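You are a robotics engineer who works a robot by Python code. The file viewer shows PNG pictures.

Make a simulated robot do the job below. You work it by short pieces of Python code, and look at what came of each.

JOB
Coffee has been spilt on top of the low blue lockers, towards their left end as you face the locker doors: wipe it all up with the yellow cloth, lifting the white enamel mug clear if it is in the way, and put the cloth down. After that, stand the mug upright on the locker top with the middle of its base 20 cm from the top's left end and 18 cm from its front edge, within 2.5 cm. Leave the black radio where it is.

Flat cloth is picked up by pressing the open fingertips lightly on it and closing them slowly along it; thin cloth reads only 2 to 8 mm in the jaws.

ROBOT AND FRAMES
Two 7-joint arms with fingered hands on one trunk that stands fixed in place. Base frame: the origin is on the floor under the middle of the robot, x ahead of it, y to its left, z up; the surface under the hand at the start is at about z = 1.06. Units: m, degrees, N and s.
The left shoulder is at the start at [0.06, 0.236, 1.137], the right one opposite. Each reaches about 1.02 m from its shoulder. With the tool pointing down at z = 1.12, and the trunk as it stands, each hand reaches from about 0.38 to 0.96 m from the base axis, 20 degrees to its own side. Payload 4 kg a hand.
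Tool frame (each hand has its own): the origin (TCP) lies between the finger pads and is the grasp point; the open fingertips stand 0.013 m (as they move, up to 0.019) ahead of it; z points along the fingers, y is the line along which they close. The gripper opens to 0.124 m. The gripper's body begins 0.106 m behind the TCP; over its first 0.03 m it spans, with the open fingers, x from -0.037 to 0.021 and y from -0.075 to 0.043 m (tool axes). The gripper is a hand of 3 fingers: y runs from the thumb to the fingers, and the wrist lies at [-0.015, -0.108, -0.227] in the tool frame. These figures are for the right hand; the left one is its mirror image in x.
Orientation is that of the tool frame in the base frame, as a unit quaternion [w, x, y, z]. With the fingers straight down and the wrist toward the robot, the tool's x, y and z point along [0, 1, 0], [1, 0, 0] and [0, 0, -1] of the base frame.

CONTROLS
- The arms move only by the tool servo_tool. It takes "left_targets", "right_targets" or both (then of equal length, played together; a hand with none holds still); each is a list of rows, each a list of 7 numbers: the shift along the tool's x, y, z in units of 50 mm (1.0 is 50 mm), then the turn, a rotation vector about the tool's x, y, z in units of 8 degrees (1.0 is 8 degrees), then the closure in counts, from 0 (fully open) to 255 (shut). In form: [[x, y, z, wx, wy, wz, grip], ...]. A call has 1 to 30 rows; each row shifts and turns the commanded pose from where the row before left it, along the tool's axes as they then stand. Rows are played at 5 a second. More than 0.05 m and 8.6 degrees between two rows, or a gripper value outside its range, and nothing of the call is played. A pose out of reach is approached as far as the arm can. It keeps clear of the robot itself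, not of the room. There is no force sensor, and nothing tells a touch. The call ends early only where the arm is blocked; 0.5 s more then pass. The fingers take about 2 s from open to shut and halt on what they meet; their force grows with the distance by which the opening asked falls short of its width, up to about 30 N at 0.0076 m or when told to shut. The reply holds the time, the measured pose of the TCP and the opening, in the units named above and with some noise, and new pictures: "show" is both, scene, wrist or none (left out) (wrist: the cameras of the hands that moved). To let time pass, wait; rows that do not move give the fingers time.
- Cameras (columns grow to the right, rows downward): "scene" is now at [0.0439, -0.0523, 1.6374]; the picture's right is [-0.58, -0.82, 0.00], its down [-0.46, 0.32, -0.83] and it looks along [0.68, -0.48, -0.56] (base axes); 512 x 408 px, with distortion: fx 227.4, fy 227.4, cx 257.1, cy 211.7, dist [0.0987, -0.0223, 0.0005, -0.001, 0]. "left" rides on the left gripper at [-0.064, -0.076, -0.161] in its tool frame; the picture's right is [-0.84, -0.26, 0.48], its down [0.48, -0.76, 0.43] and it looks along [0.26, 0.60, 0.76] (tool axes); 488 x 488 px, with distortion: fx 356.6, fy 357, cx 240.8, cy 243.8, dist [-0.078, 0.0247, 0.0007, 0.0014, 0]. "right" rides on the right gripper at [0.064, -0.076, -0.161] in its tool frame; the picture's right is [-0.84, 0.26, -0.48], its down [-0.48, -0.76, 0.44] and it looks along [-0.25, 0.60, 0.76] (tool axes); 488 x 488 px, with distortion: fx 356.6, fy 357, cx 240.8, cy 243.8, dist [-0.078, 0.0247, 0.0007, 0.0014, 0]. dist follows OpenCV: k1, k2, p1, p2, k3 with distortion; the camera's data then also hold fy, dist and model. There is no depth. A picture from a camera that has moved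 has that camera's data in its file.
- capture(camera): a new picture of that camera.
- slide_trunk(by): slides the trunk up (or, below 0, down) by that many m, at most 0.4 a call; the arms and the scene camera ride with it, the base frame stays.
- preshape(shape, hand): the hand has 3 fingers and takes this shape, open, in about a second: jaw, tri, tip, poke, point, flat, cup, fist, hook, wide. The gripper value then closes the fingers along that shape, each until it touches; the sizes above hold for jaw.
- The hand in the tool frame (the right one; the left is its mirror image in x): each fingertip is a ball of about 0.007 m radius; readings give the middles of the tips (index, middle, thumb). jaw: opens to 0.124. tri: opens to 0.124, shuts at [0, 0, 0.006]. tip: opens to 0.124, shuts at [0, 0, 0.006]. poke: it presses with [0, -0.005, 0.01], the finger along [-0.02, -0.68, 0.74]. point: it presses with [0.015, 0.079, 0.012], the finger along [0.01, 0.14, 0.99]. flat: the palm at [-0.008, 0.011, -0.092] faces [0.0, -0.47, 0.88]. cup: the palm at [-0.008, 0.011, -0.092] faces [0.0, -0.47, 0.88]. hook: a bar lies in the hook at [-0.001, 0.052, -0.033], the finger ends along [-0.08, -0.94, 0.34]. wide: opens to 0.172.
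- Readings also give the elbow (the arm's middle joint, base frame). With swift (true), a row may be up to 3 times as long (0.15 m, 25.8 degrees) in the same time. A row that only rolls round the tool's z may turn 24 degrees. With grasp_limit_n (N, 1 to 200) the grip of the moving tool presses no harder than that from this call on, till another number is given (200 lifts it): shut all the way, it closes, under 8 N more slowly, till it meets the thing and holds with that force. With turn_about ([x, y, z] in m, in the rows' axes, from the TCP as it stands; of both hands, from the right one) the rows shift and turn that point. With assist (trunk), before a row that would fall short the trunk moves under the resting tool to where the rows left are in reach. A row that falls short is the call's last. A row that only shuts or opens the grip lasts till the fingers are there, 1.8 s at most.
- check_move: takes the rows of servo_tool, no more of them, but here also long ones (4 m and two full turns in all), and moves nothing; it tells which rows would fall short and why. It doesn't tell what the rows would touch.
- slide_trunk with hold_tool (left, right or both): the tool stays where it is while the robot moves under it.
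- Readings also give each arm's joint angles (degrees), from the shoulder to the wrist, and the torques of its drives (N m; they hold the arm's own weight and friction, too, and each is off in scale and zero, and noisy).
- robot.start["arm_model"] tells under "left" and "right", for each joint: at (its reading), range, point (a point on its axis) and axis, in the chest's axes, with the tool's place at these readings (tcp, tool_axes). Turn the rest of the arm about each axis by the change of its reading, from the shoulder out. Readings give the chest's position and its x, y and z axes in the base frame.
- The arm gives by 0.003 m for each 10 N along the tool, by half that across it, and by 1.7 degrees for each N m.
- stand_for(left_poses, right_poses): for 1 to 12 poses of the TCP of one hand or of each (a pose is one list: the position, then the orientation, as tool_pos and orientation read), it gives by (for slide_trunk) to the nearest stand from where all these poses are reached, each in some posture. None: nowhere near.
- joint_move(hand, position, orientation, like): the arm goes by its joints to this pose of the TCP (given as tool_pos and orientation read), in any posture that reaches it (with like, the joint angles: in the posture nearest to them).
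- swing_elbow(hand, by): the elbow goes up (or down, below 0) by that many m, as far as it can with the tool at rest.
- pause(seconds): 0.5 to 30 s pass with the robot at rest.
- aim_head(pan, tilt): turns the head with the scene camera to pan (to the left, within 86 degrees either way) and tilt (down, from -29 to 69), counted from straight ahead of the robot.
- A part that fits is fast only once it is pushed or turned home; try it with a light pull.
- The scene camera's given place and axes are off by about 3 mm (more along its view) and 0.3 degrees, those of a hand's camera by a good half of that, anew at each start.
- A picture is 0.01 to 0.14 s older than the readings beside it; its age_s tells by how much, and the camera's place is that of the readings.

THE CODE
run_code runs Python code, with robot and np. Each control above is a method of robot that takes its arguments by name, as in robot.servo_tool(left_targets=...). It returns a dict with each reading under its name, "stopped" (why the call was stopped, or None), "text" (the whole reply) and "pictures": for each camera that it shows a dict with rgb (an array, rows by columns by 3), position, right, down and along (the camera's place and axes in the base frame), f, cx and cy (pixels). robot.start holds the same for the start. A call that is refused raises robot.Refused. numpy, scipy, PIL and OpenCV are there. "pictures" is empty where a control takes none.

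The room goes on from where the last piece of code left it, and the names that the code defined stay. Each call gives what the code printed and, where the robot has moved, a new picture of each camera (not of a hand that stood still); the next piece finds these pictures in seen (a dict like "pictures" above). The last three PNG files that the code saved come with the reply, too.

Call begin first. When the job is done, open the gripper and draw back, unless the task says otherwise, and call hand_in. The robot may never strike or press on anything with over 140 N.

Request:
begin()

```text
The code runs in /workdir/runs/start0.
time_s: 0.0
left_tool_pos: [0.5205, 0.0347, 1.3203]
left_orientation: [0.0, 0.707, 0.707, 0.0]
left_finger_gap: 0.1237
left_shape: jaw
left_fingertips: [[-0.0075, 0.0691, 0.005], [0.0088, 0.0694, 0.0047], [0.0005, -0.0694, 0.0024]]
left_joint angles: [-41.8, 9.3, 0.0, 96.3, -42.9, 62.7, 51.5]
left_joint torques: [-3.92, -11.35, 2.94, -6.29, -0.46, -0.4, 0.1]
left_elbow: [0.1373, 0.3027, 1.5226]
right_tool_pos: [0.4857, -0.4328, 1.2997]
right_orientation: [0.0, 0.707, 0.707, 0.0]
right_finger_gap: 0.1235
right_shape: jaw
right_fingertips: [[0.0082, 0.0689, 0.0052], [-0.0087, 0.0688, 0.0052], [-0.0005, -0.069, 0.0017]]
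right_joint angles: [17.0, -12.4, 4.2, 101.7, -9.1, 50.3, -16.1]
right_joint torques: [-1.36, -8.7, 3.49, -8.05, 0.25, -0.71, 0.03]
right_elbow: [0.0144, -0.354, 1.5156]
trunk travel left (down, up): [-0.5, 0.09]
chest position: [0.0014, -0.0012, 1.1372]
chest axes: [[1.0, 0.0004, -0.001], [-0.0004, 1.0, 0.0006], [0.001, -0.0006, 1.0]]
head pan, tilt: [-35.4, 33.9]
at 0 s; pictures: scene, right, left
```

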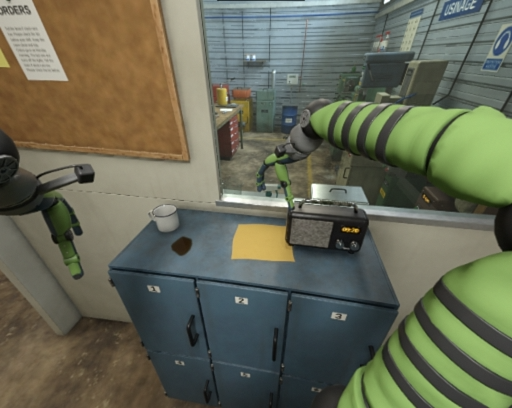

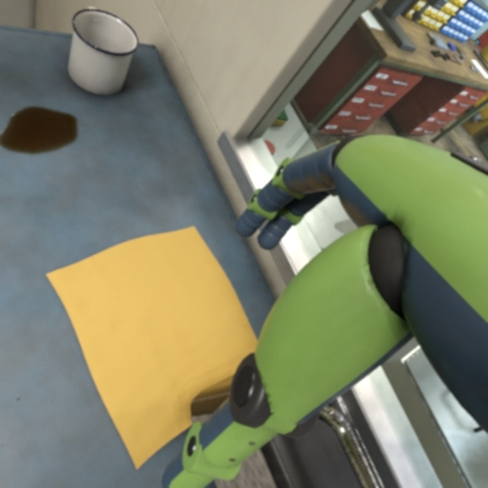

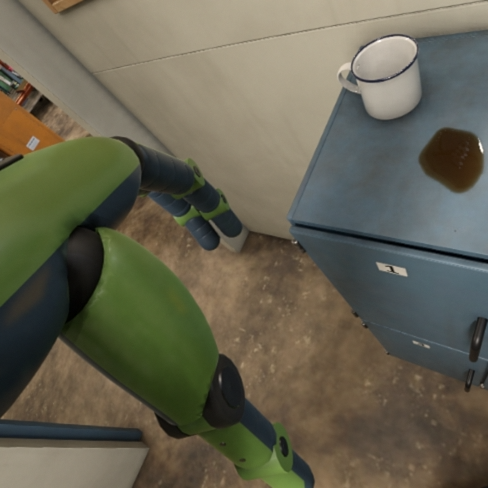

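```python
import cv2, json
from PIL import Image
from scipy.spatial.transform import Rotation as Rot
S=robot.start
print(S.keys())
for k,v in S['pictures'].items():
    print(k,{a:(b if a!='rgb' else b.shape) for a,b in v.items()})
print(S['arm_model'])
def save(p,name,scale=2,crop=None):
    im=p['rgb'] if isinstance(p,dict) else p
    if crop: im=im[crop[1]:crop[3],crop[0]:crop[2]]
    im=cv2.resize(np.ascontiguousarray(im),None,fx=scale,fy=scale,interpolation=cv2.INTER_CUBIC)
    Image.fromarray(im).save(name)
P0=S['pictures']
save(P0['scene'],'a.png',4,(90,170,410,340))
save(P0['left'],'b.png',2)
save(P0['right'],'c.png',2)
```

```text
dict_keys(['stopped', 'text', 'time_s', 'left_tool_pos', 'left_orientation', 'left_finger_gap', 'left_shape', 'left_fingertips', 'left_joint angles', 'left_joint torques', 'left_elbow', 'right_tool_pos', 'right_orientation', 'right_finger_gap', 'right_shape', 'right_fingertips', 'right_joint angles', 'right_joint torques', 'right_elbow', 'trunk travel left (down, up)', 'chest position', 'chest axes', 'head pan, tilt', 'pictures', 'arm_model'])
scene {'position': array([ 0.0439, -0.0523,  1.6374]), 'right': array([-5.789e-01, -8.154e-01,  1.000e-04]), 'down': array([-0.4555,  0.3233, -0.8295]), 'along': array([ 0.6763, -0.4802, -0.5586]), 'f': 227.4, 'cx': 257.1, 'cy': 211.7, 'fy': 227.4, 'dist': array([ 0.0987, -0.0223,  0.0005, -0.001 ,  0.    ]), 'model': 'radial', 'age_s': 0.04, 'rgb': (408, 512, 3)}
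right {'position': array([ 0.4117, -0.368 ,  1.4635]), 'right': array([ 0.2571, -0.8374,  0.4823]), 'down': array([-0.761 , -0.4831, -0.4331]), 'along': array([ 0.5957, -0.2556, -0.7615]), 'f': 356.6, 'cx': 240.8, 'cy': 243.8, 'fy': 357.0, 'dist': array([-0.078 ,  0.0247,  0.0007,  0.0014,  0.    ]), 'model': 'radial', 'age_s': 0.044, 'rgb': (488, 488, 3)}
left {'position': array([ 0.4436, -0.0278,  1.4831]), 'right': array([-0.2555, -0.8376, -0.4828]), 'down': array([-0.7607,  0.4824, -0.4343]), 'along': array([ 0.5967,  0.2563, -0.7604]), 'f': 356.6, 'cx': 240.8, 'cy': 243.8, 'fy': 357.0, 'dist': array([-0.078 ,  0.0247,  0.0007,  0.0014,  0.    ]), 'model': 'radial', 'age_s': 0.022, 'rgb': (488, 488, 3)}
{'left': {'at': [-41.84, 9.31, 0.0, 96.33, -42.94, 62.75, 51.53], 'range': [[-129.0, 129.0], [-84.0, 118.0], [-147.0, 147.0], [2.0, 147.0], [-164.0, 164.0], [-115.0, 115.0], [-172.0, 172.0]], 'point': [[0.059, 0.1772, -0.1614], [0.0589, 0.2363, 0.0002], [0.0731, 0.2647, 0.1152], [0.1352, 0.3043, 0.3864], [0.2284, 0.228, 0.4206], [0.4096, 0.0522, 0.4126], [0.4518, 0.0522, 0.3567]], 'axis': [[-0.0009, 0.3435, 0.9392], [0.6673, 0.6997, -0.2553], [-0.1195, -0.2377, -0.964], [0.6673, 0.6997, -0.2552], [-0.7175, 0.6959, 0.0317], [0.6246, 0.6225, 0.4715], [-0.6027, 0.0003, 0.798]], 'slides': [False, False, False, False, False, False, False], 'tcp': [0.5174, 0.037, 0.186], 'tool_axes': [[-0.0003, 1.0, -0.0006], [1.0, 0.0003, 0.0011], [0.0011, -0.0006, -1.0]]}, 'right': {'at': [16.99, -12.43, 4.23, 101.74, -9.05, 50.28, -16.08], 'range': [[-129.0, 129.0], [-84.0, 118.0], [-147.0, 147.0], [2.0, 147.0], [-164.0, 164.0], [-115.0, 115.0], [-172.0, 172.0]], 'point': [[0.059, -0.176, -0.1612], [0.0589, -0.2349, 0.0005], [0.0342, -0.2677, 0.1125], [0.0141, -0.355, 0.3789], [0.1296, -0.3931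, 0.4083], [0.3759, -0.4469, 0.3921], [0.418, -0.4469, 0.3362]], 'axis': [[0.0009, 0.3423, -0.9396], [0.2919, 0.8986, 0.3277], [-0.2068, -0.2752, 0.9389], [0.2221, 0.9214, 0.319], [0.975, -0.2128, -0.0644], [0.2207, 0.9611, 0.1662], [0.6026, -0.0003, -0.7981]], 'slides': [False, False, False, False, False, False, False], 'tcp': [0.4837, -0.4319, 0.1654], 'tool_axes': [[-0.0003, 1.0, -0.0007], [1.0, 0.0003, 0.001], [0.001, -0.0007, -1.0]]}}
at 0 s; pictures: a.png, b.png, c.png
```

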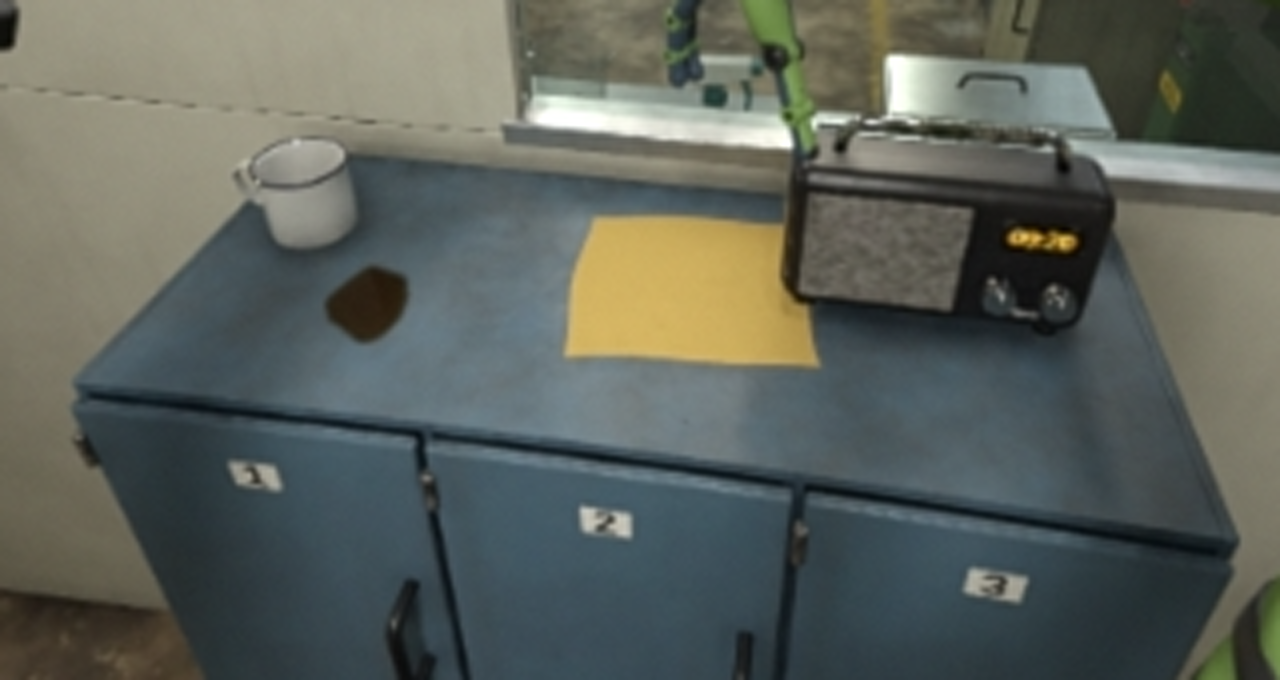

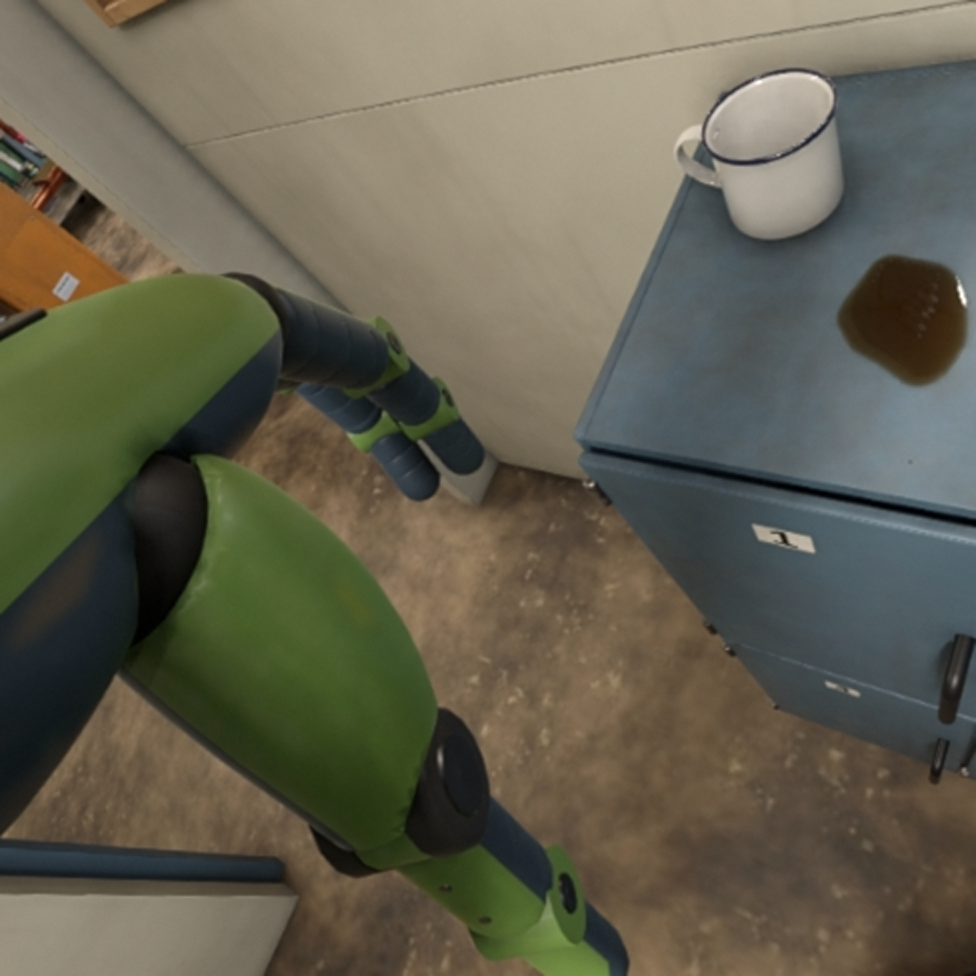

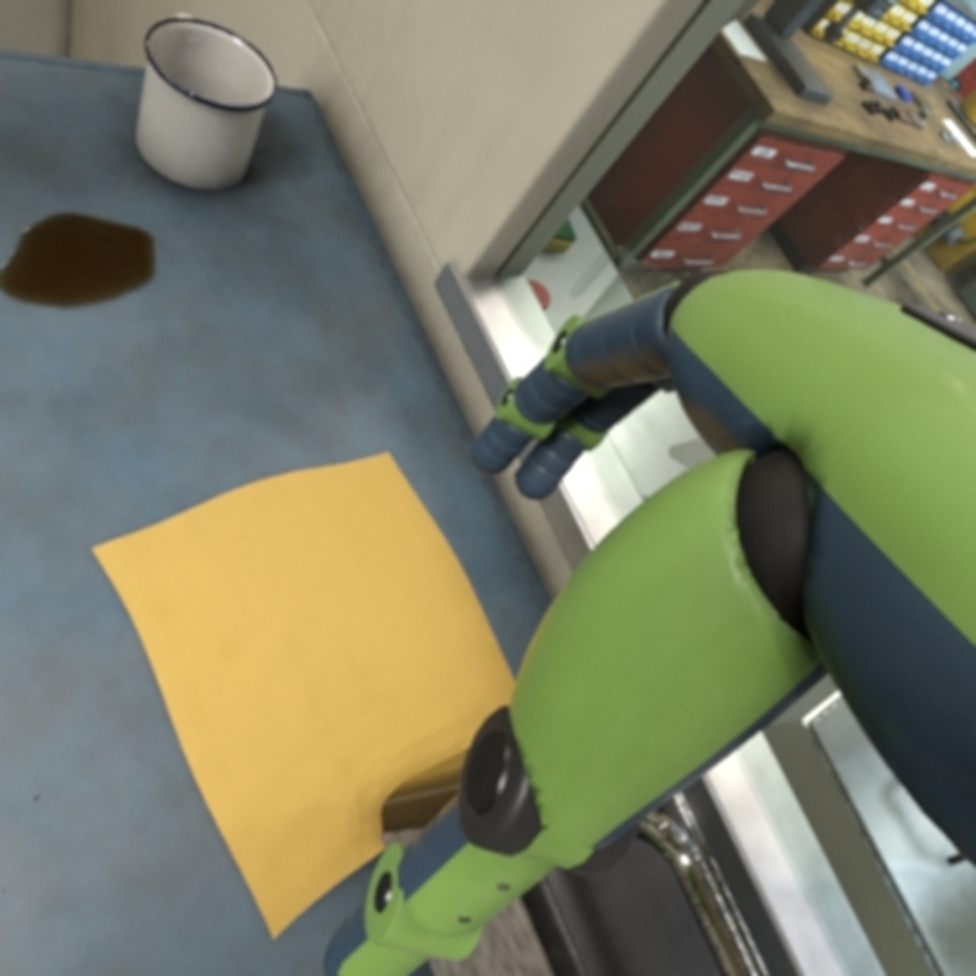

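```python
def K(p): return np.array([[p['f'],0,p['cx']],[0,p.get('fy',p['f']),p['cy']],[0,0,1.]])
def Rm(p): return np.array([p['right'],p['down'],p['along']]).T
def ray(p,u,v):
    n=cv2.undistortPointsIter(np.array([[[u,v]]],float),K(p),np.array(p['dist']),None,None,(3,50,1e-9))[0,0]
    d=Rm(p)@np.array([n[0],n[1],1]); return np.array(p['position']),d/np.linalg.norm(d)
def onz(p,u,v,z):
    o,d=ray(p,u,v); return o+d*(z-o[2])/d[2]
def proj(p,X):
    X=np.atleast_2d(np.array(X,float)); c=(X-p['position'])@Rm(p)
    return cv2.projectPoints(c,np.zeros(3),np.zeros(3),K(p),np.array(p['dist']))[0][:,0]
def tri(*obs):
    A=np.zeros((3,3));b=np.zeros(3);rs=[ray(*o) for o in obs]
    for o,d in rs:
        M=np.eye(3)-np.outer(d,d);A+=M;b+=M@o
    X=np.linalg.solve(A,b)
    return X.round(4),[round(float(np.linalg.norm(np.cross(X-o,d))),4) for o,d in rs]
np.set_printoptions(precision=4,suppress=True)
sc=lambda x,y:(P0['scene'],90+(x+.5)/4-.5,170+(y+.5)/4-.5)
L=lambda x,y:(P0['left'],(x+.5)/2-.5,(y+.5)/2-.5)
R=lambda x,y:(P0['right'],(x+.5)/2-.5,(y+.5)/2-.5)
print('FL',tri(sc(76,382),L(576,433)))
print('cloth FL',tri(sc(566,356),R(93,549)))
print('cloth BL',tri(sc(594,216),R(388,453)))
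print('cloth FR',tri(sc(820,367),R(276,938)))
print('spill',tri(sc(368,303),R(78,259),L(905,318)))
print('mug rim',tri(sc(298,163),R(210,63),L(770,116)))
for z in (1.06,):
  for n,o in dict(FL=sc(76,382),FR=sc(1238,541),BL=R(308,91),BR=sc(1115,232),radFL=sc(797,300),radFR=sc(1075,330)).items():
    print(n,onz(*o,z))
```

```text
FL (array([0.7883, 0.0313, 1.0448]), [0.0011, 0.0011])
cloth FL (array([ 0.5551, -0.3048,  1.0639]), [0.0008, 0.0008])
cloth BL (array([ 0.7084, -0.4276,  1.066 ]), [0.0004, 0.0004])
cloth FR (array([ 0.4195, -0.4756,  1.0626]), [0.0001, 0.0001])
spill (array([ 0.7214, -0.1926,  1.0627]), [0.0012, 0.0008, 0.0005])
mug rim (array([ 0.8647, -0.1916,  1.141 ]), [0.002, 0.0006, 0.0015])
FL [0.769  0.0281 1.06  ]
FR [ 0.1425 -0.6021  1.06  ]
BL [ 1.0261 -0.2207  1.06  ]
BR [ 0.3888 -0.849   1.06  ]
radFL [ 0.4951 -0.5181  1.06  ]
radFR [ 0.3265 -0.693   1.06  ]
at 0 s; pictures: none, as the robot has not moved
```

```python
ZT=1.062
O=np.array([0.769,0.028]); ang=np.arctan2(-0.6021-0.0281,0.1425-0.769)
U=np.array([np.cos(ang),np.sin(ang)]); V=np.array([-U[1],U[0]])
print(np.degrees(ang),U,V)
def W(u,v,z=None): 
    xy=O+u*U+v*V; return np.array([xy[0],xy[1],ZT if z is None else z])
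def UV(X): d=np.array(X[:2])-O; return np.array([d@U,d@V])
def rect(p,name=None,ur=(-0.05,0.95),vr=(-0.05,0.45),res=0.001,z=None,grid=0.1):
    us=np.arange(ur[0],ur[1],res); vs=np.arange(vr[1],vr[0],-res)
    uu,vv=np.meshgrid(us,vs)
    X=np.stack([O[0]+uu*U[0]+vv*V[0],O[1]+uu*U[1]+vv*V[1],np.full_like(uu,ZT if z is None else z)],-1).reshape(-1,3)
    c=(X-p['position'])@Rm(p)
    x=c[:,0]/c[:,2];y=c[:,1]/c[:,2];r2=x*x+y*y;k1,k2,p1,p2,k3=p['dist']
    f=1+k1*r2+k2*r2*r2
    xd=x*f+2*p1*x*y+p2*(r2+2*x*x); yd=y*f+p1*(r2+2*y*y)+2*p2*x*y
    mx=p['f']*xd+p['cx']; my=p.get('fy',p['f'])*yd+p['cy']
    bad=(c[:,2]<=0)|(r2>2.6); mx[bad]=-10
    im=cv2.remap(p['rgb'],mx.reshape(uu.shape).astype('f'),my.reshape(uu.shape).astype('f'),cv2.INTER_CUBIC)
    if grid:
        ov=im.copy()
        for u in np.arange(np.ceil(ur[0]/grid)*grid,ur[1],grid):
            c_=int(round((u-ur[0])/res)); cv2.line(ov,(c_,0),(c_,im.shape[0]),(255,0,0),1); cv2.putText(ov,'%.2f'%u,(c_+2,12),0,0.4,(255,255,255))
        for v in np.arange(np.ceil(vr[0]/grid)*grid,vr[1],grid):
            r_=int(round((vr[1]-v)/res)); cv2.line(ov,(0,r_),(im.shape[1],r_),(255,0,0),1); cv2.putText(ov,'%.2f'%v,(2,r_-2),0,0.4,(255,255,255))
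        im=cv2.addWeighted(im,0.55,ov,0.45,0)
    if name: Image.fromarray(im).save(name)
    return im
rect(P0['scene'],'a.png');rect(P0['left'],'b.png');rect(P0['right'],'c.png');
```

```text
-134.8313091655534 [-0.705  -0.7092] [ 0.7092 -0.705 ]
at 0 s; pictures: a.png, b.png, c.png
```

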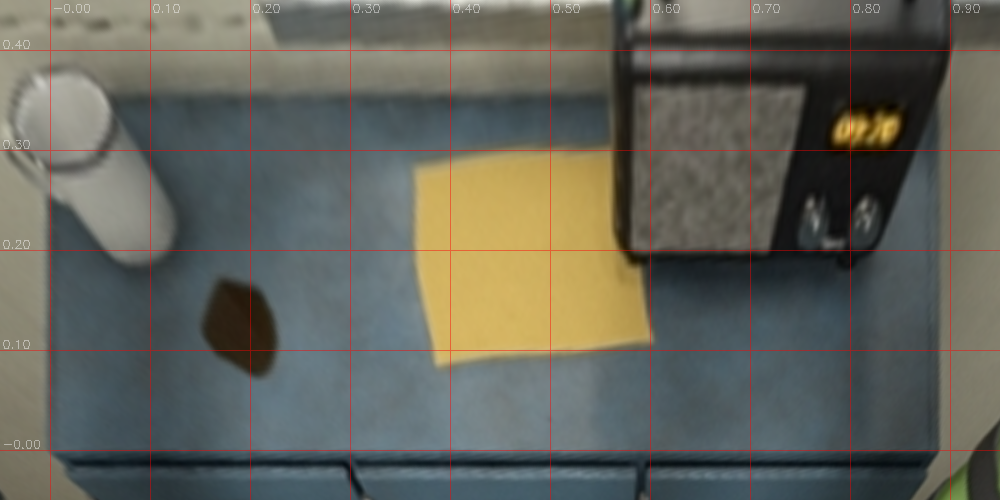

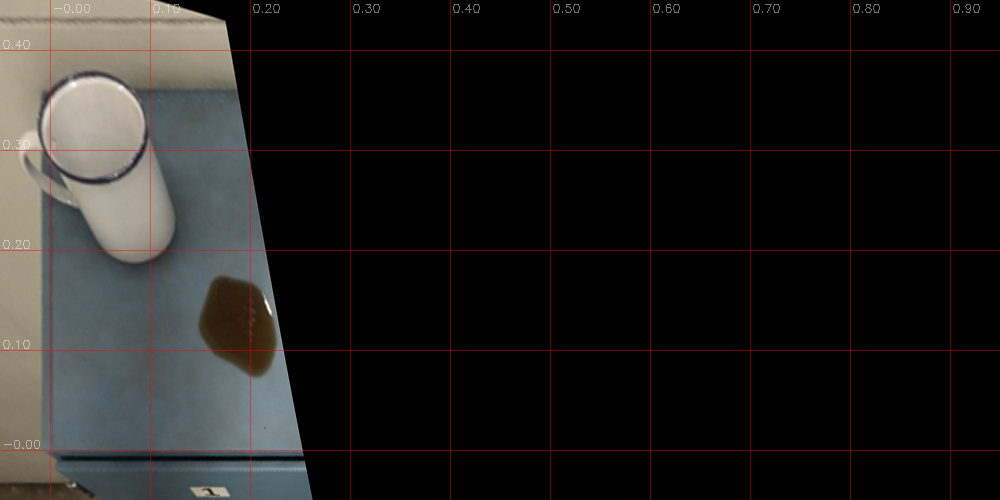

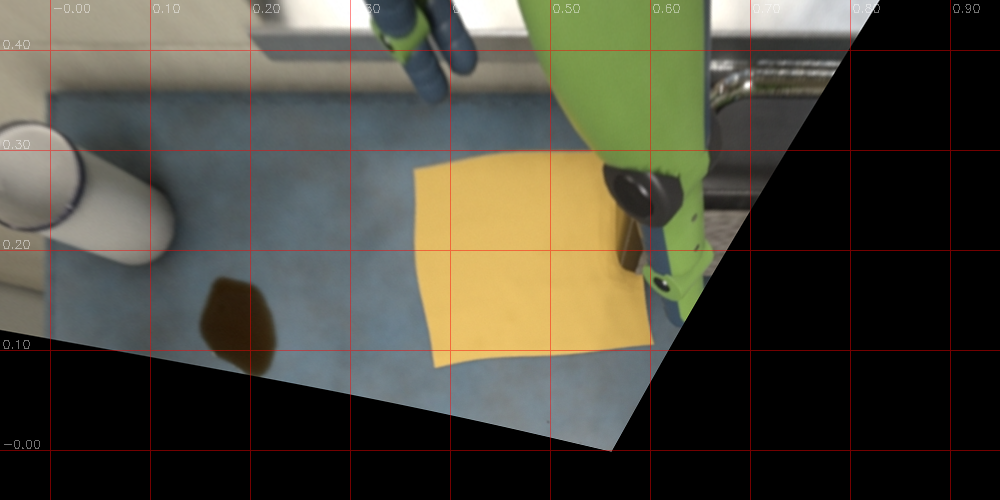

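```python
def q2R(q): return Rot.from_quat([q[1],q[2],q[3],q[0]]).as_matrix()
def R2q(Rr): q=Rot.from_matrix(Rr).as_quat(); return [float(q[3]),float(q[0]),float(q[1]),float(q[2])]
def Rdown(yaw,pitch=0,roll=0):
    # tool y along yaw; pitch>0 leans tool z toward +y (forward); roll>0 leans tool z toward +x
    a=np.radians(yaw); y=np.array([np.cos(a),np.sin(a),0]); z=np.array([0,0,-1.]); x=np.cross(y,z)
    return np.array([x,y,z]).T@Rot.from_euler('x',-pitch,degrees=True).as_matrix()@Rot.from_euler('y',roll,degrees=True).as_matrix()
last=dict(S); cmd={}; grip={'left':0,'right':0}
def sync(h): cmd[h]=(np.array(last[h+'_tool_pos'],float),q2R(last[h+'_orientation']))
sync('left');sync('right')
def mkrows(p0,R0,p1,R1,g0,g1,step=0.03,astep=6,n=None):
    rv=Rot.from_matrix(R0.T@R1).as_rotvec()
    if n is None: n=max(1,int(np.ceil(max(np.linalg.norm(p1-p0)/step,np.degrees(np.linalg.norm(rv))/astep)-1e-9)))
    rows=[];Rc=R0
    for i in range(n):
        d=Rc.T@((p1-p0)/n)
        rows.append([*(d/0.05),*(np.degrees(rv/n)/8),g0+(g1-g0)*(i+1)/n])
        Rc=Rc@Rot.from_rotvec(rv/n).as_matrix()
    return [[float(x) for x in r] for r in rows]
def status(h,r=None):
    r=r or last
    p=np.array(r[h+'_tool_pos']);Rr=q2R(r[h+'_orientation'])
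    print(h,'t',r['time_s'],'pos',p,'uv',UV(p),'err mm',((p-cmd[h][0])*1000).round(1),'ang',round(np.degrees(Rot.from_matrix(cmd[h][1].T@Rr).magnitude()),2),'gap',r[h+'_finger_gap'],'stopped',r['stopped'])
def upd(r):
    last.update({k:v for k,v in r.items() if k!='pictures'}); return r
def path(h,wps,step=0.03,astep=6,show='none',quiet=False,**kw):
    # wps: list of (pos,R,grip[,n])
    p,Rr=cmd[h];g=grip[h];rows=[]
    for w in wps:
        p1=p if w[0] is None else np.array(w[0],float);R1=Rr if w[1] is None else w[1];g1=g if w[2] is None else w[2]
        rows+=mkrows(p,Rr,p1,R1,g,g1,step,astep,w[3] if len(w)>3 else None);p,Rr,g=p1,R1,g1
    for i in range(0,len(rows),30):
        r=upd(robot.servo_tool(**{h+'_targets':rows[i:i+30]},show=show,**kw))
        if r['stopped']:
            print('STOPPED',r['text']); grip[h]=rows[min(i+29,len(rows)-1)][6]; sync(h); return r
    cmd[h]=(p,Rr);grip[h]=g
    if not quiet: status(h)
    return r
def go(h,p=None,Rr=None,g=None,n=None,**kw): return path(h,[(p,Rr,g,n)],**kw)
def check(h,wps):
    p,Rr=cmd[h];rows=[]
    for w in wps:
        rows+=mkrows(p,Rr,np.array(w[0],float),w[1],grip[h],grip[h],n=1);p,Rr=np.array(w[0],float),w[1]
    r=robot.check_move(**{h+'_targets':rows}); print(r['text']); return r
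def cap(c): return robot.capture(camera=c)['pictures'][c]
mug=np.array([0.867,-0.192,1.115])
check('right',[(mug+[0,0,0.12],Rdown(-25)),(mug,Rdown(-25))])
check('right',[(W(0.74,0.09,1.3),Rdown(-120)),(W(0.74,0.09,1.115),Rdown(-120))])
for pt in (0,10,20):
    print(pt,robot.stand_for(left_poses=[list(mug)+R2q(Rdown(-27,pt))])['text'])
print(robot.stand_for(left_poses=[list(mug)+R2q(Rdown(10,0,-45))])['text'])
```

```text
right hand would fall short: row 1 (row 1: the arm is stretched; short by 0.005 m and 0.0 degrees; another posture of the arm reaches the last pose; with assist the robot looks for a place from which the rows are in reach)
right fingertips at the last pose, as now bent (base frame): [[0.932, -0.214, 1.112], [0.925, -0.229, 1.112], [0.804, -0.163, 1.115]]
every row is in reach
right fingertips at the last pose, as now bent (base frame): [[0.283, -0.624, 1.112], [0.268, -0.615, 1.112], [0.345, -0.5, 1.115]]
0 by: None
10 by: None
20 by: None
by: None
at 0 s; pictures: scene
```

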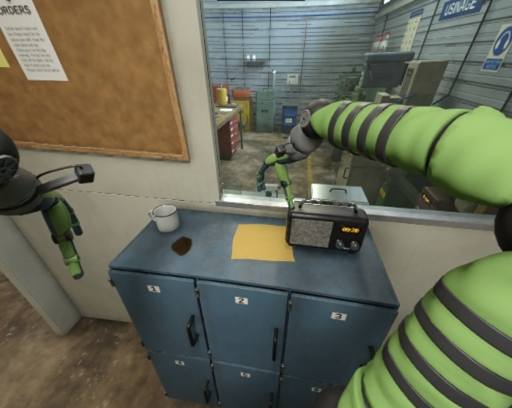

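```python
tab=[]
for g in (30,60,90,120,150,180,210,235,255):
    r=go('right',g=g,quiet=True)
    tab.append((g,r['right_finger_gap'],r['right_fingertips'])); print(tab[-1],r['time_s'])
go('right',g=0)
check('right',[(W(0.38,0.06,1.28),Rdown(-50)),(W(0.38,0.06,1.2),Rdown(-105))])
```

```text
(30, 0.1098, [[0.0084, 0.0619, 0.0054], [-0.0088, 0.0619, 0.0055], [-0.0005, -0.0623, 0.004]]) 2.0
(60, 0.0935, [[0.0083, 0.054, 0.0052], [-0.0091, 0.0537, 0.0028], [0.0004, -0.0554, 0.0059]]) 3.4
(90, 0.0782, [[0.0081, 0.0463, 0.0052], [-0.0093, 0.0455, 0.0055], [0.0001, -0.0469, 0.0051]]) 4.6
(120, 0.0656, [[0.0083, 0.0388, 0.0049], [-0.0082, 0.0403, 0.0049], [0.0007, -0.0412, 0.007]]) 5.8
(150, 0.0517, [[0.0077, 0.0323, 0.0056], [-0.0087, 0.0323, 0.0053], [-0.0004, -0.0328, 0.0064]]) 7.0
(180, 0.0347, [[0.0077, 0.0249, 0.0046], [-0.0086, 0.0247, 0.0049], [0.0008, -0.0247, 0.0081]]) 8.2
(210, 0.0214, [[0.0081, 0.0177, 0.0051], [-0.009, 0.0182, 0.0048], [0.0005, -0.0181, 0.0069]]) 9.3
(235, 0.0099, [[0.0077, 0.0118, 0.0049], [-0.0093, 0.0106, 0.0049], [0.0007, -0.0117, 0.0077]]) 10.6
(255, 0.0, [[0.0067, 0.0026, 0.0037], [-0.009, 0.0038, 0.0052], [-0.002, 0.0002, 0.0063]]) 11.6
right t 16.8 pos [ 0.486  -0.4336  1.3003] uv [0.5269 0.1247] err mm [ 0.3 -0.8  0.6] ang 0.11 gap 0.1187 stopped None
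every row is in reach
right fingertips at the last pose, as now bent (base frame): [[0.533, -0.352, 1.197], [0.517, -0.348, 1.197], [0.561, -0.217, 1.2]]
at 17 s; pictures: scene, right
```

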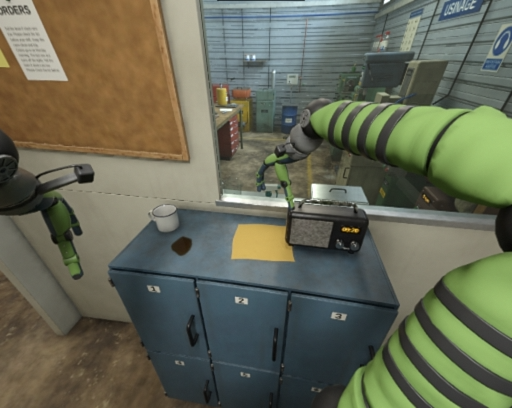

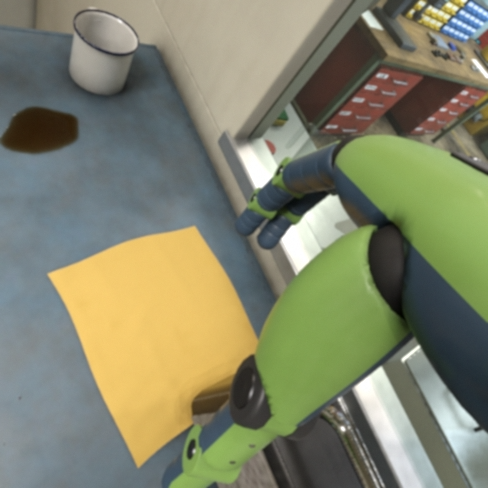

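```python
path('right',[(W(0.38,0.06,1.29),Rdown(-50),0),(W(0.38,0.06,1.19),Rdown(-110),0)])
print(last['right_joint angles'],last['right_elbow'],last['chest position'])
A1=cap('right'); save(A1,'a.png',2)
A1s=cap('scene'); save(A1s,'b.png',4,(90,170,410,340))
```

```text
right t 21.1 pos [ 0.5425 -0.2825  1.1924] uv [0.3799 0.0583] err mm [-1.1  1.3  2.4] ang 0.39 gap 0.1187 stopped None
[9.9, 22.9, 35.2, 94.6, -53.9, 108.0, 143.3] [0.2425, -0.3654, 1.4674] [0.0029, -0.0004, 1.137]
at 21 s; pictures: scene, right, a.png, b.png
```

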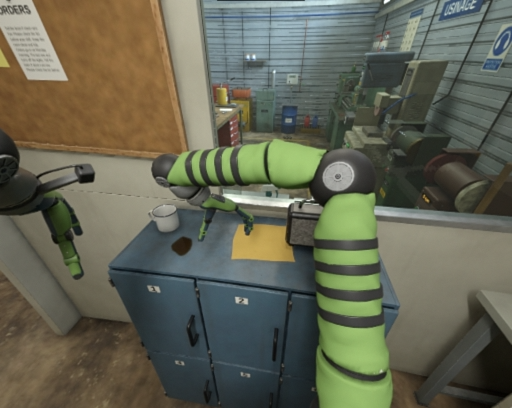

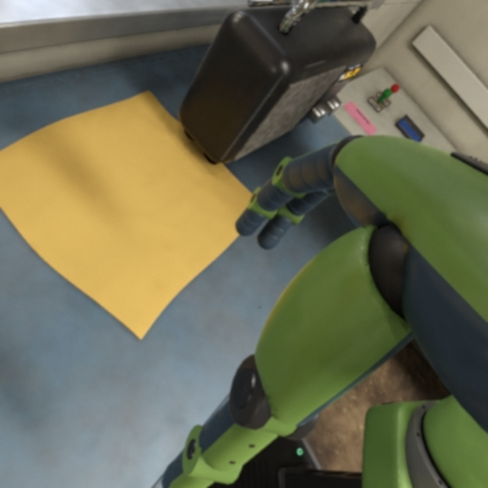

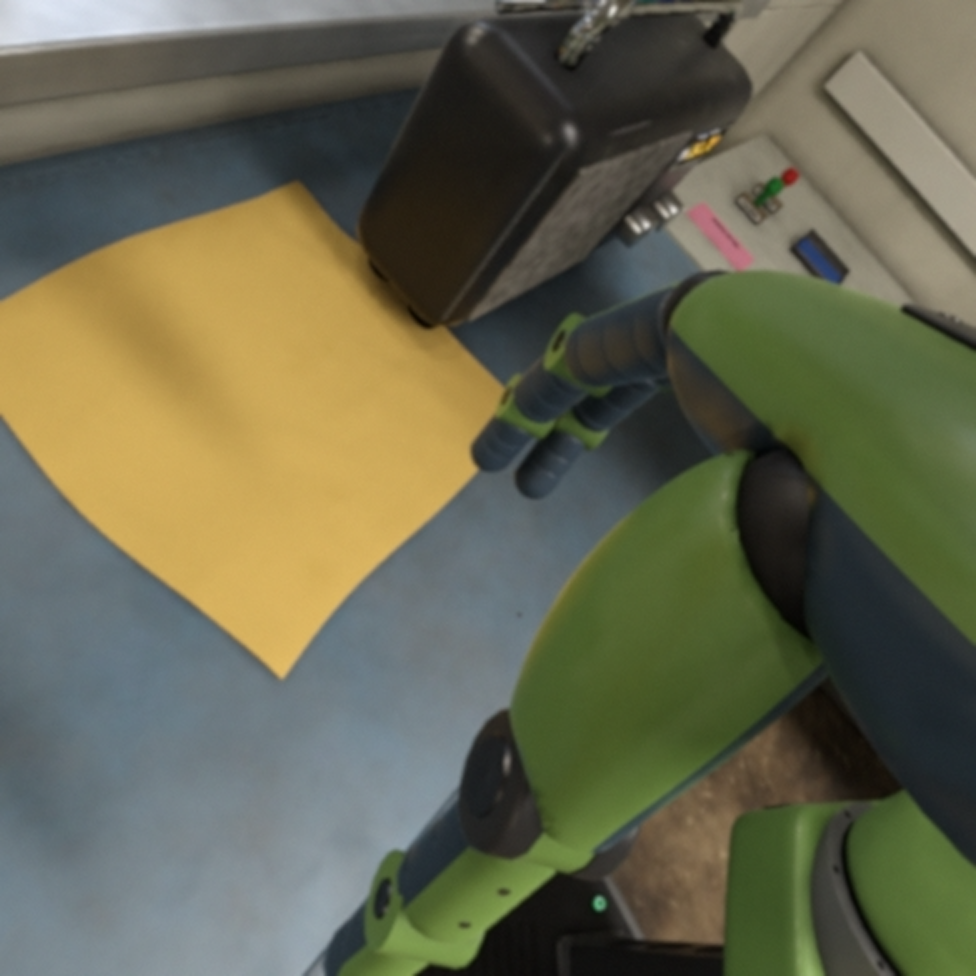

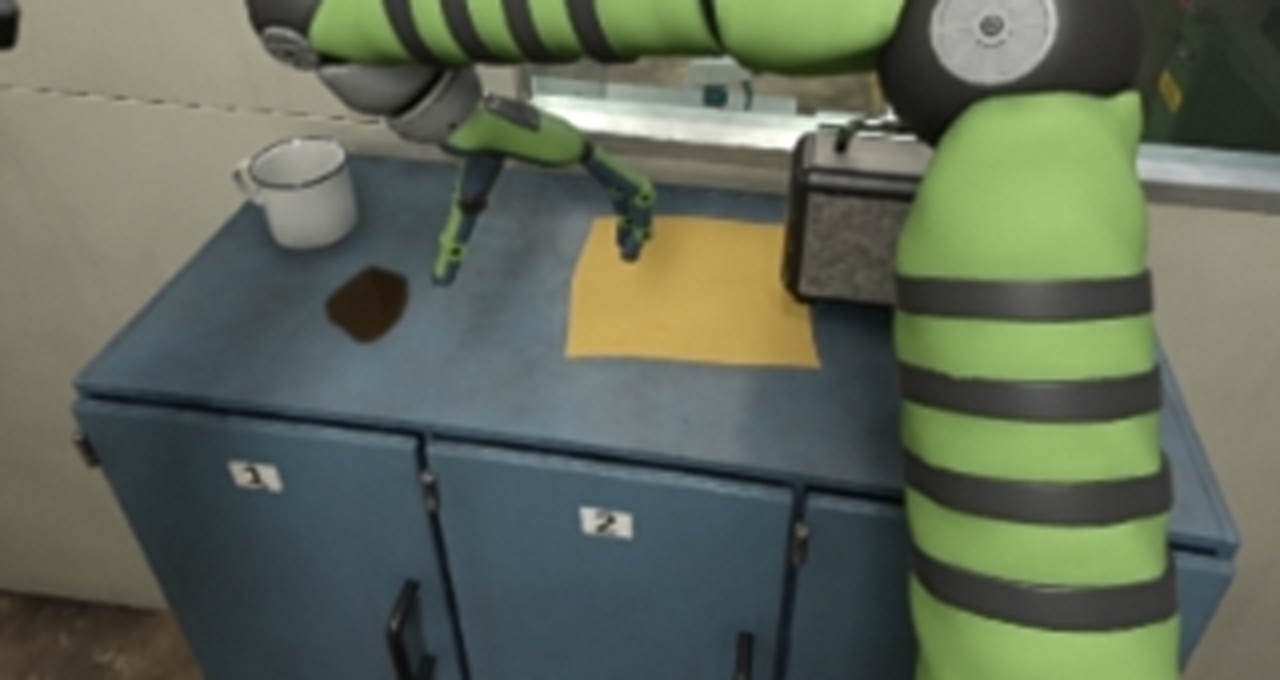

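```python
def avgcap(c,n=5):
    ps=[cap(c) for _ in range(n)]
    p=dict(ps[-1]); p['rgb']=np.mean([q['rgb'].astype(float) for q in ps],0).round().astype(np.uint8)
    for k in ('position','right','down','along'): p[k]=np.mean([q[k] for q in ps],0)
    return p
A1=avgcap('right')
def gam(p,g=0.6):
    q=dict(p); q['rgb']=(255*(p['rgb']/255.)**g).astype(np.uint8); return q
save(gam(A1),'a.png',8,(140,80,270,200))
rect(gam(A1),'b.png',ur=(0.3,0.75),vr=(0,0.4),res=0.0005,grid=0.05);
```

```text
at 21 s; pictures: a.png, b.png
```

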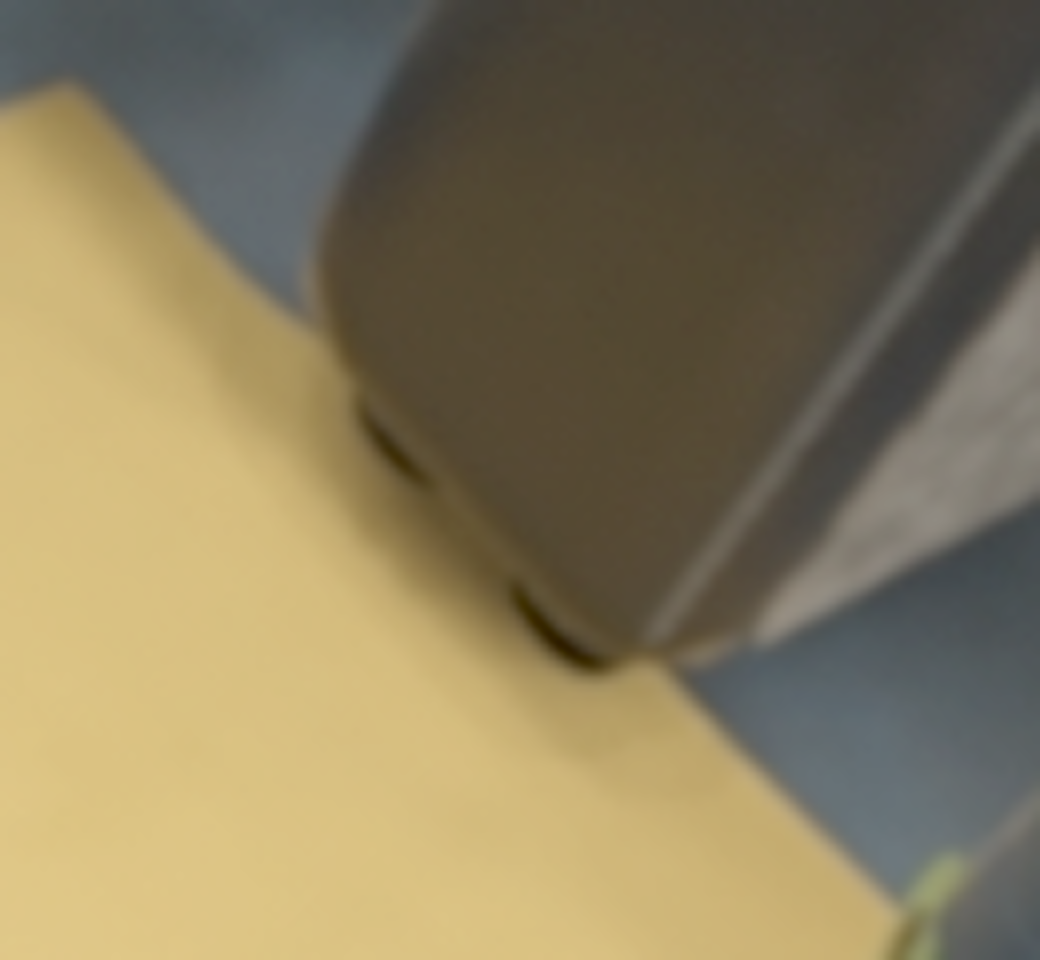

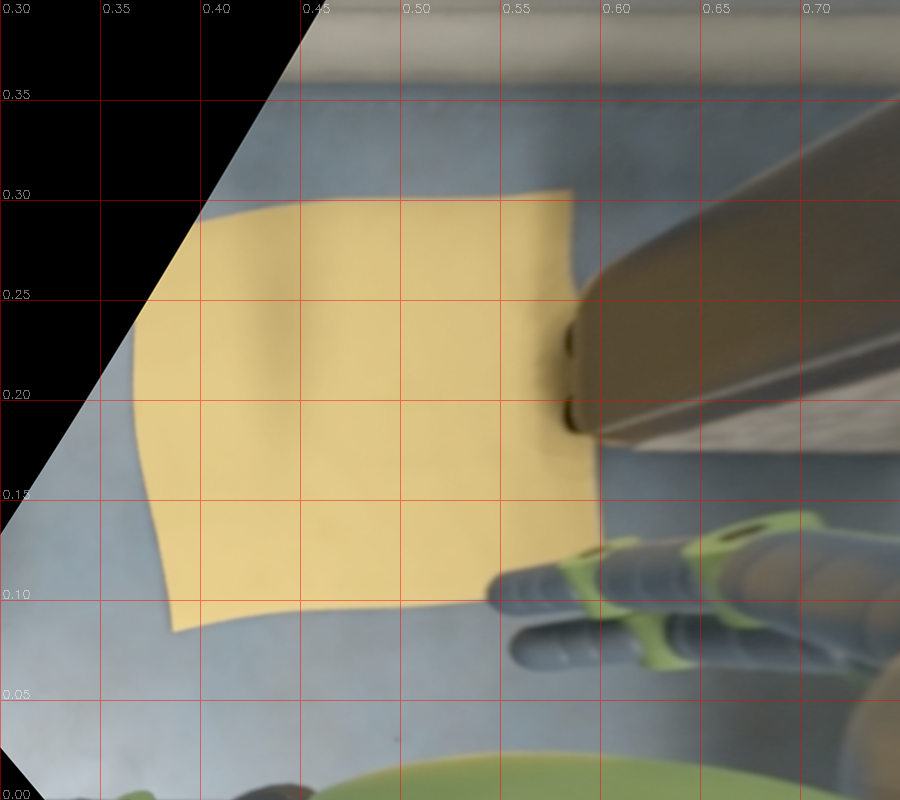

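```python
go('right',W(0.38,0.06,1.32),Rdown(-70))
go('right',W(0.68,0.10,1.36),Rdown(-70))
print(last['right_joint angles'],last['right_elbow'])
A2=avgcap('right'); save(gam(A2,0.7),'a.png',2)
for (u,v) in ((0.43,0.17),(0.45,0.2),(0.19,0.125),(0.13,0.19)):
  for yaw in (-45,-25):
    print('==',u,v,yaw); check('left',[(W(u,v,1.2),Rdown(yaw)),(W(u,v,1.075),Rdown(yaw))])
```

```text
right t 23.0 pos [ 0.5433 -0.2821  1.3181] uv [0.379  0.0586] err mm [-0.3  1.7 -1.9] ang 0.25 gap 0.1187 stopped None
right t 25.9 pos [ 0.3586 -0.525   1.3615] uv [0.6815 0.0988] err mm [-1.9 -0.3  1.5] ang 0.3 gap 0.1187 stopped None
[24.1, -22.2, 11.0, 101.0, -45.9, 74.3, 57.1] [-0.0424, -0.3167, 1.5139]
== 0.43 0.17 -45
every row is in reach
left fingertips at the last pose, as now bent (base frame): [[0.628, -0.45, 1.072], [0.64, -0.438, 1.072], [0.536, -0.347, 1.075]]
== 0.43 0.17 -25
every row is in reach
left fingertips at the last pose, as now bent (base frame): [[0.644, -0.432, 1.072], [0.651, -0.416, 1.072], [0.522, -0.366, 1.075]]
== 0.45 0.2 -45
left hand would fall short: row 1, 2 (row 1: the arm is stretched; short by 0.038 m and 4.0 degrees; another posture of the arm reaches the last pose; with assist the robot looks for a place from which the rows are in reach)
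left fingertips at the last pose, as now bent (base frame): [[0.635, -0.485, 1.072], [0.647, -0.473, 1.072], [0.543, -0.382, 1.075]]
== 0.45 0.2 -25
left hand would fall short: row 1, 2 (row 1: the arm is stretched; short by 0.047 m and 2.0 degrees; another posture of the arm reaches the last pose; with assist the robot looks for a place from which the rows are in reach)
left fingertips at the last pose, as now bent (base frame): [[0.651, -0.467, 1.072], [0.658, -0.452, 1.072], [0.529, -0.401, 1.075]]
== 0.19 0.125 -45
every row is in reach
left fingertips at the last pose, as now bent (base frame): [[0.765, -0.248, 1.072], [0.777, -0.236, 1.072], [0.673, -0.145, 1.075]]
== 0.19 0.125 -25
every row is in reach
left fingertips at the last pose, as now bent (base frame): [[0.781, -0.23, 1.072], [0.788, -0.214, 1.072], [0.659, -0.164, 1.075]]
== 0.13 0.19 -45
left hand would fall short: row 1, 2 (row 1: the arm is stretched; short by 0.056 m and 7.0 degrees; no clear posture reaches the last pose from here; it does with the tool turned by [0.0, -30.0, 0.0] degrees about the base axes; with assist the robot looks for a place from which the rows are in reach)
left fingertips at the last pose, as now bent (base frame): [[0.854, -0.251, 1.072], [0.866, -0.239, 1.072], [0.762, -0.148, 1.075]]
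== 0.13 0.19 -25
left hand would fall short: row 1, 2 (row 1: the arm is stretched; short by 0.05 m and 3.0 degrees; the last pose is in reach with the trunk moved by 0.05 m; with assist the robot looks for a place from which the rows are in reach)
left fingertips at the last pose, as now bent (base frame): [[0.87, -0.233, 1.072], [0.877, -0.218, 1.072], [0.748, -0.167, 1.075]]
at 26 s; pictures: scene, right, a.png
```

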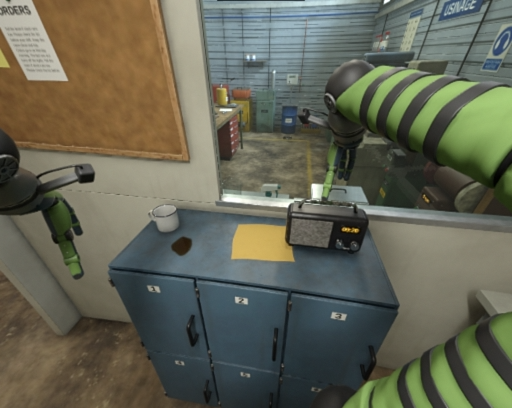

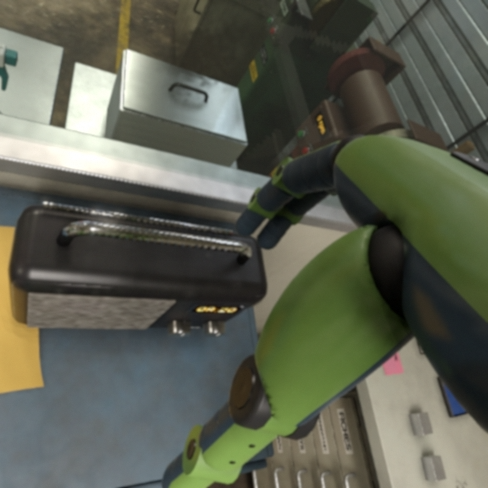

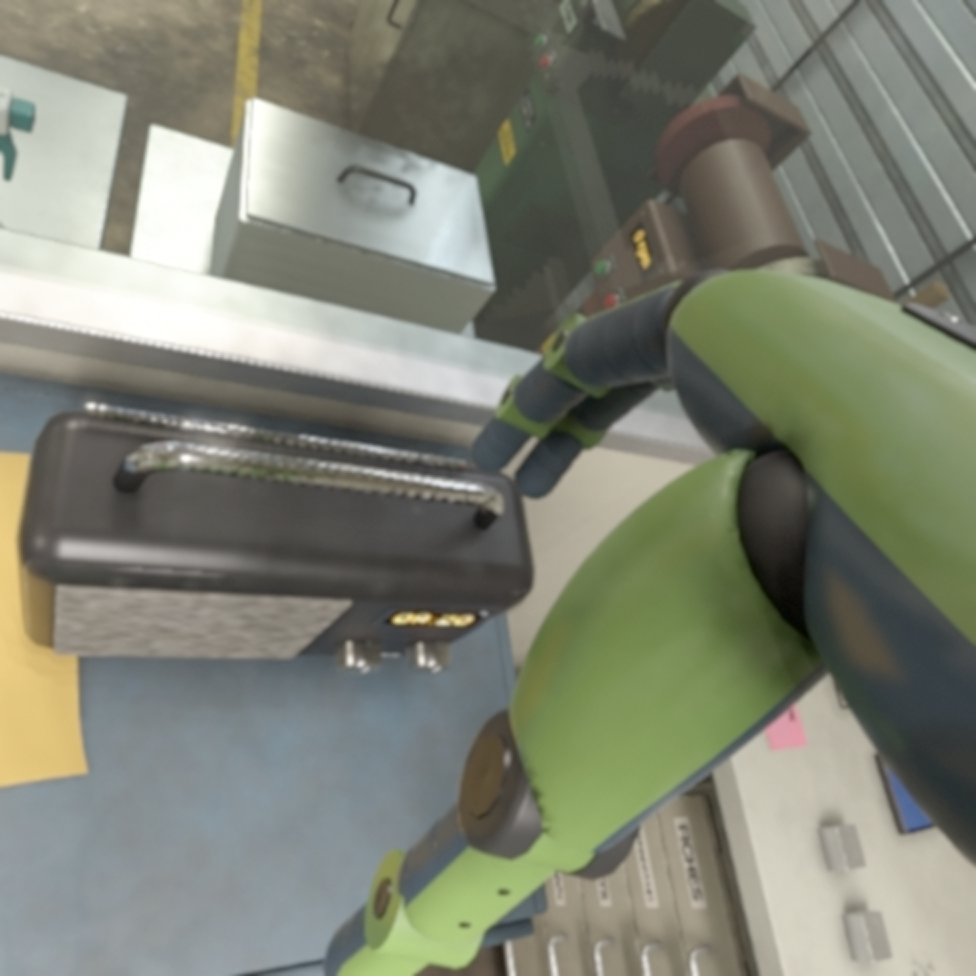

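```python
def px(p,s=2,o=(0,0)): return lambda x,y:(p,o[0]+(x+.5)/s-.5,o[1]+(y+.5)/s-.5)
a1=px(A1);a2=px(A2)
def T(n,*o):
    X,e=tri(*o); print(n,'uv',UV(X),'z',X[2],e); return X
T('Lpost',a2(127,483),sc(840,150),a1(568,62))
T('Rpost',a2(483,520),sc(1065,170),a1(712,42))
T('grTL',a2(57,587),sc(808,193),a1(580,170))
T('grBL',a2(55,652),sc(800,296),a1(470,320))
T('grTR',a2(352,600),sc(973,208))
T('ant tip',a2(88,408),a1(498,5))
T('knob1',a2(355,660),sc(997,298),a1(625,232))
T('clothFR',a2(88,773),sc(820,367),R(276,938))
T('clothFL',a1(283,680),sc(566,356),R(93,549))
T('speck',a1(519,614),R(37,797))
rect(gam(A2,0.7),'a.png',ur=(0.5,0.9),vr=(0.1,0.4),res=0.0005,z=1.19,grid=0.05)
rect(gam(A2,0.7),'b.png',ur=(0.5,0.95),vr=(-0.05,0.4),res=0.0005,grid=0.05);
```

```text
Lpost uv [0.6034 0.2089] z 1.2189 [0.0012, 0.0014, 0.0009]
Rpost uv [0.782  0.2082] z 1.2188 [0.0016, 0.0013, 0.0011]
grTL uv [0.5803 0.1672] z 1.2002 [0.0005, 0.001, 0.0007]
grBL uv [0.5817 0.1662] z 1.0908 [0.0027, 0.0029, 0.0021]
grTR uv [0.7108 0.1678] z 1.1994 [0.0002, 0.0002]
ant tip uv [0.5835 0.2422] z 1.2231 [0.0004, 0.0004]
knob1 uv [0.7434 0.1608] z 1.1125 [0.0015, 0.0019, 0.0013]
clothFR uv [0.6032 0.1077] z 1.0622 [0.0011, 0.0004, 0.0008]
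clothFL uv [0.3864 0.0835] z 1.063 [0.0003, 0.001, 0.0009]
speck uv [0.4978 0.0298] z 1.0628 [0.0009, 0.0009]
at 26 s; pictures: a.png, b.png
```

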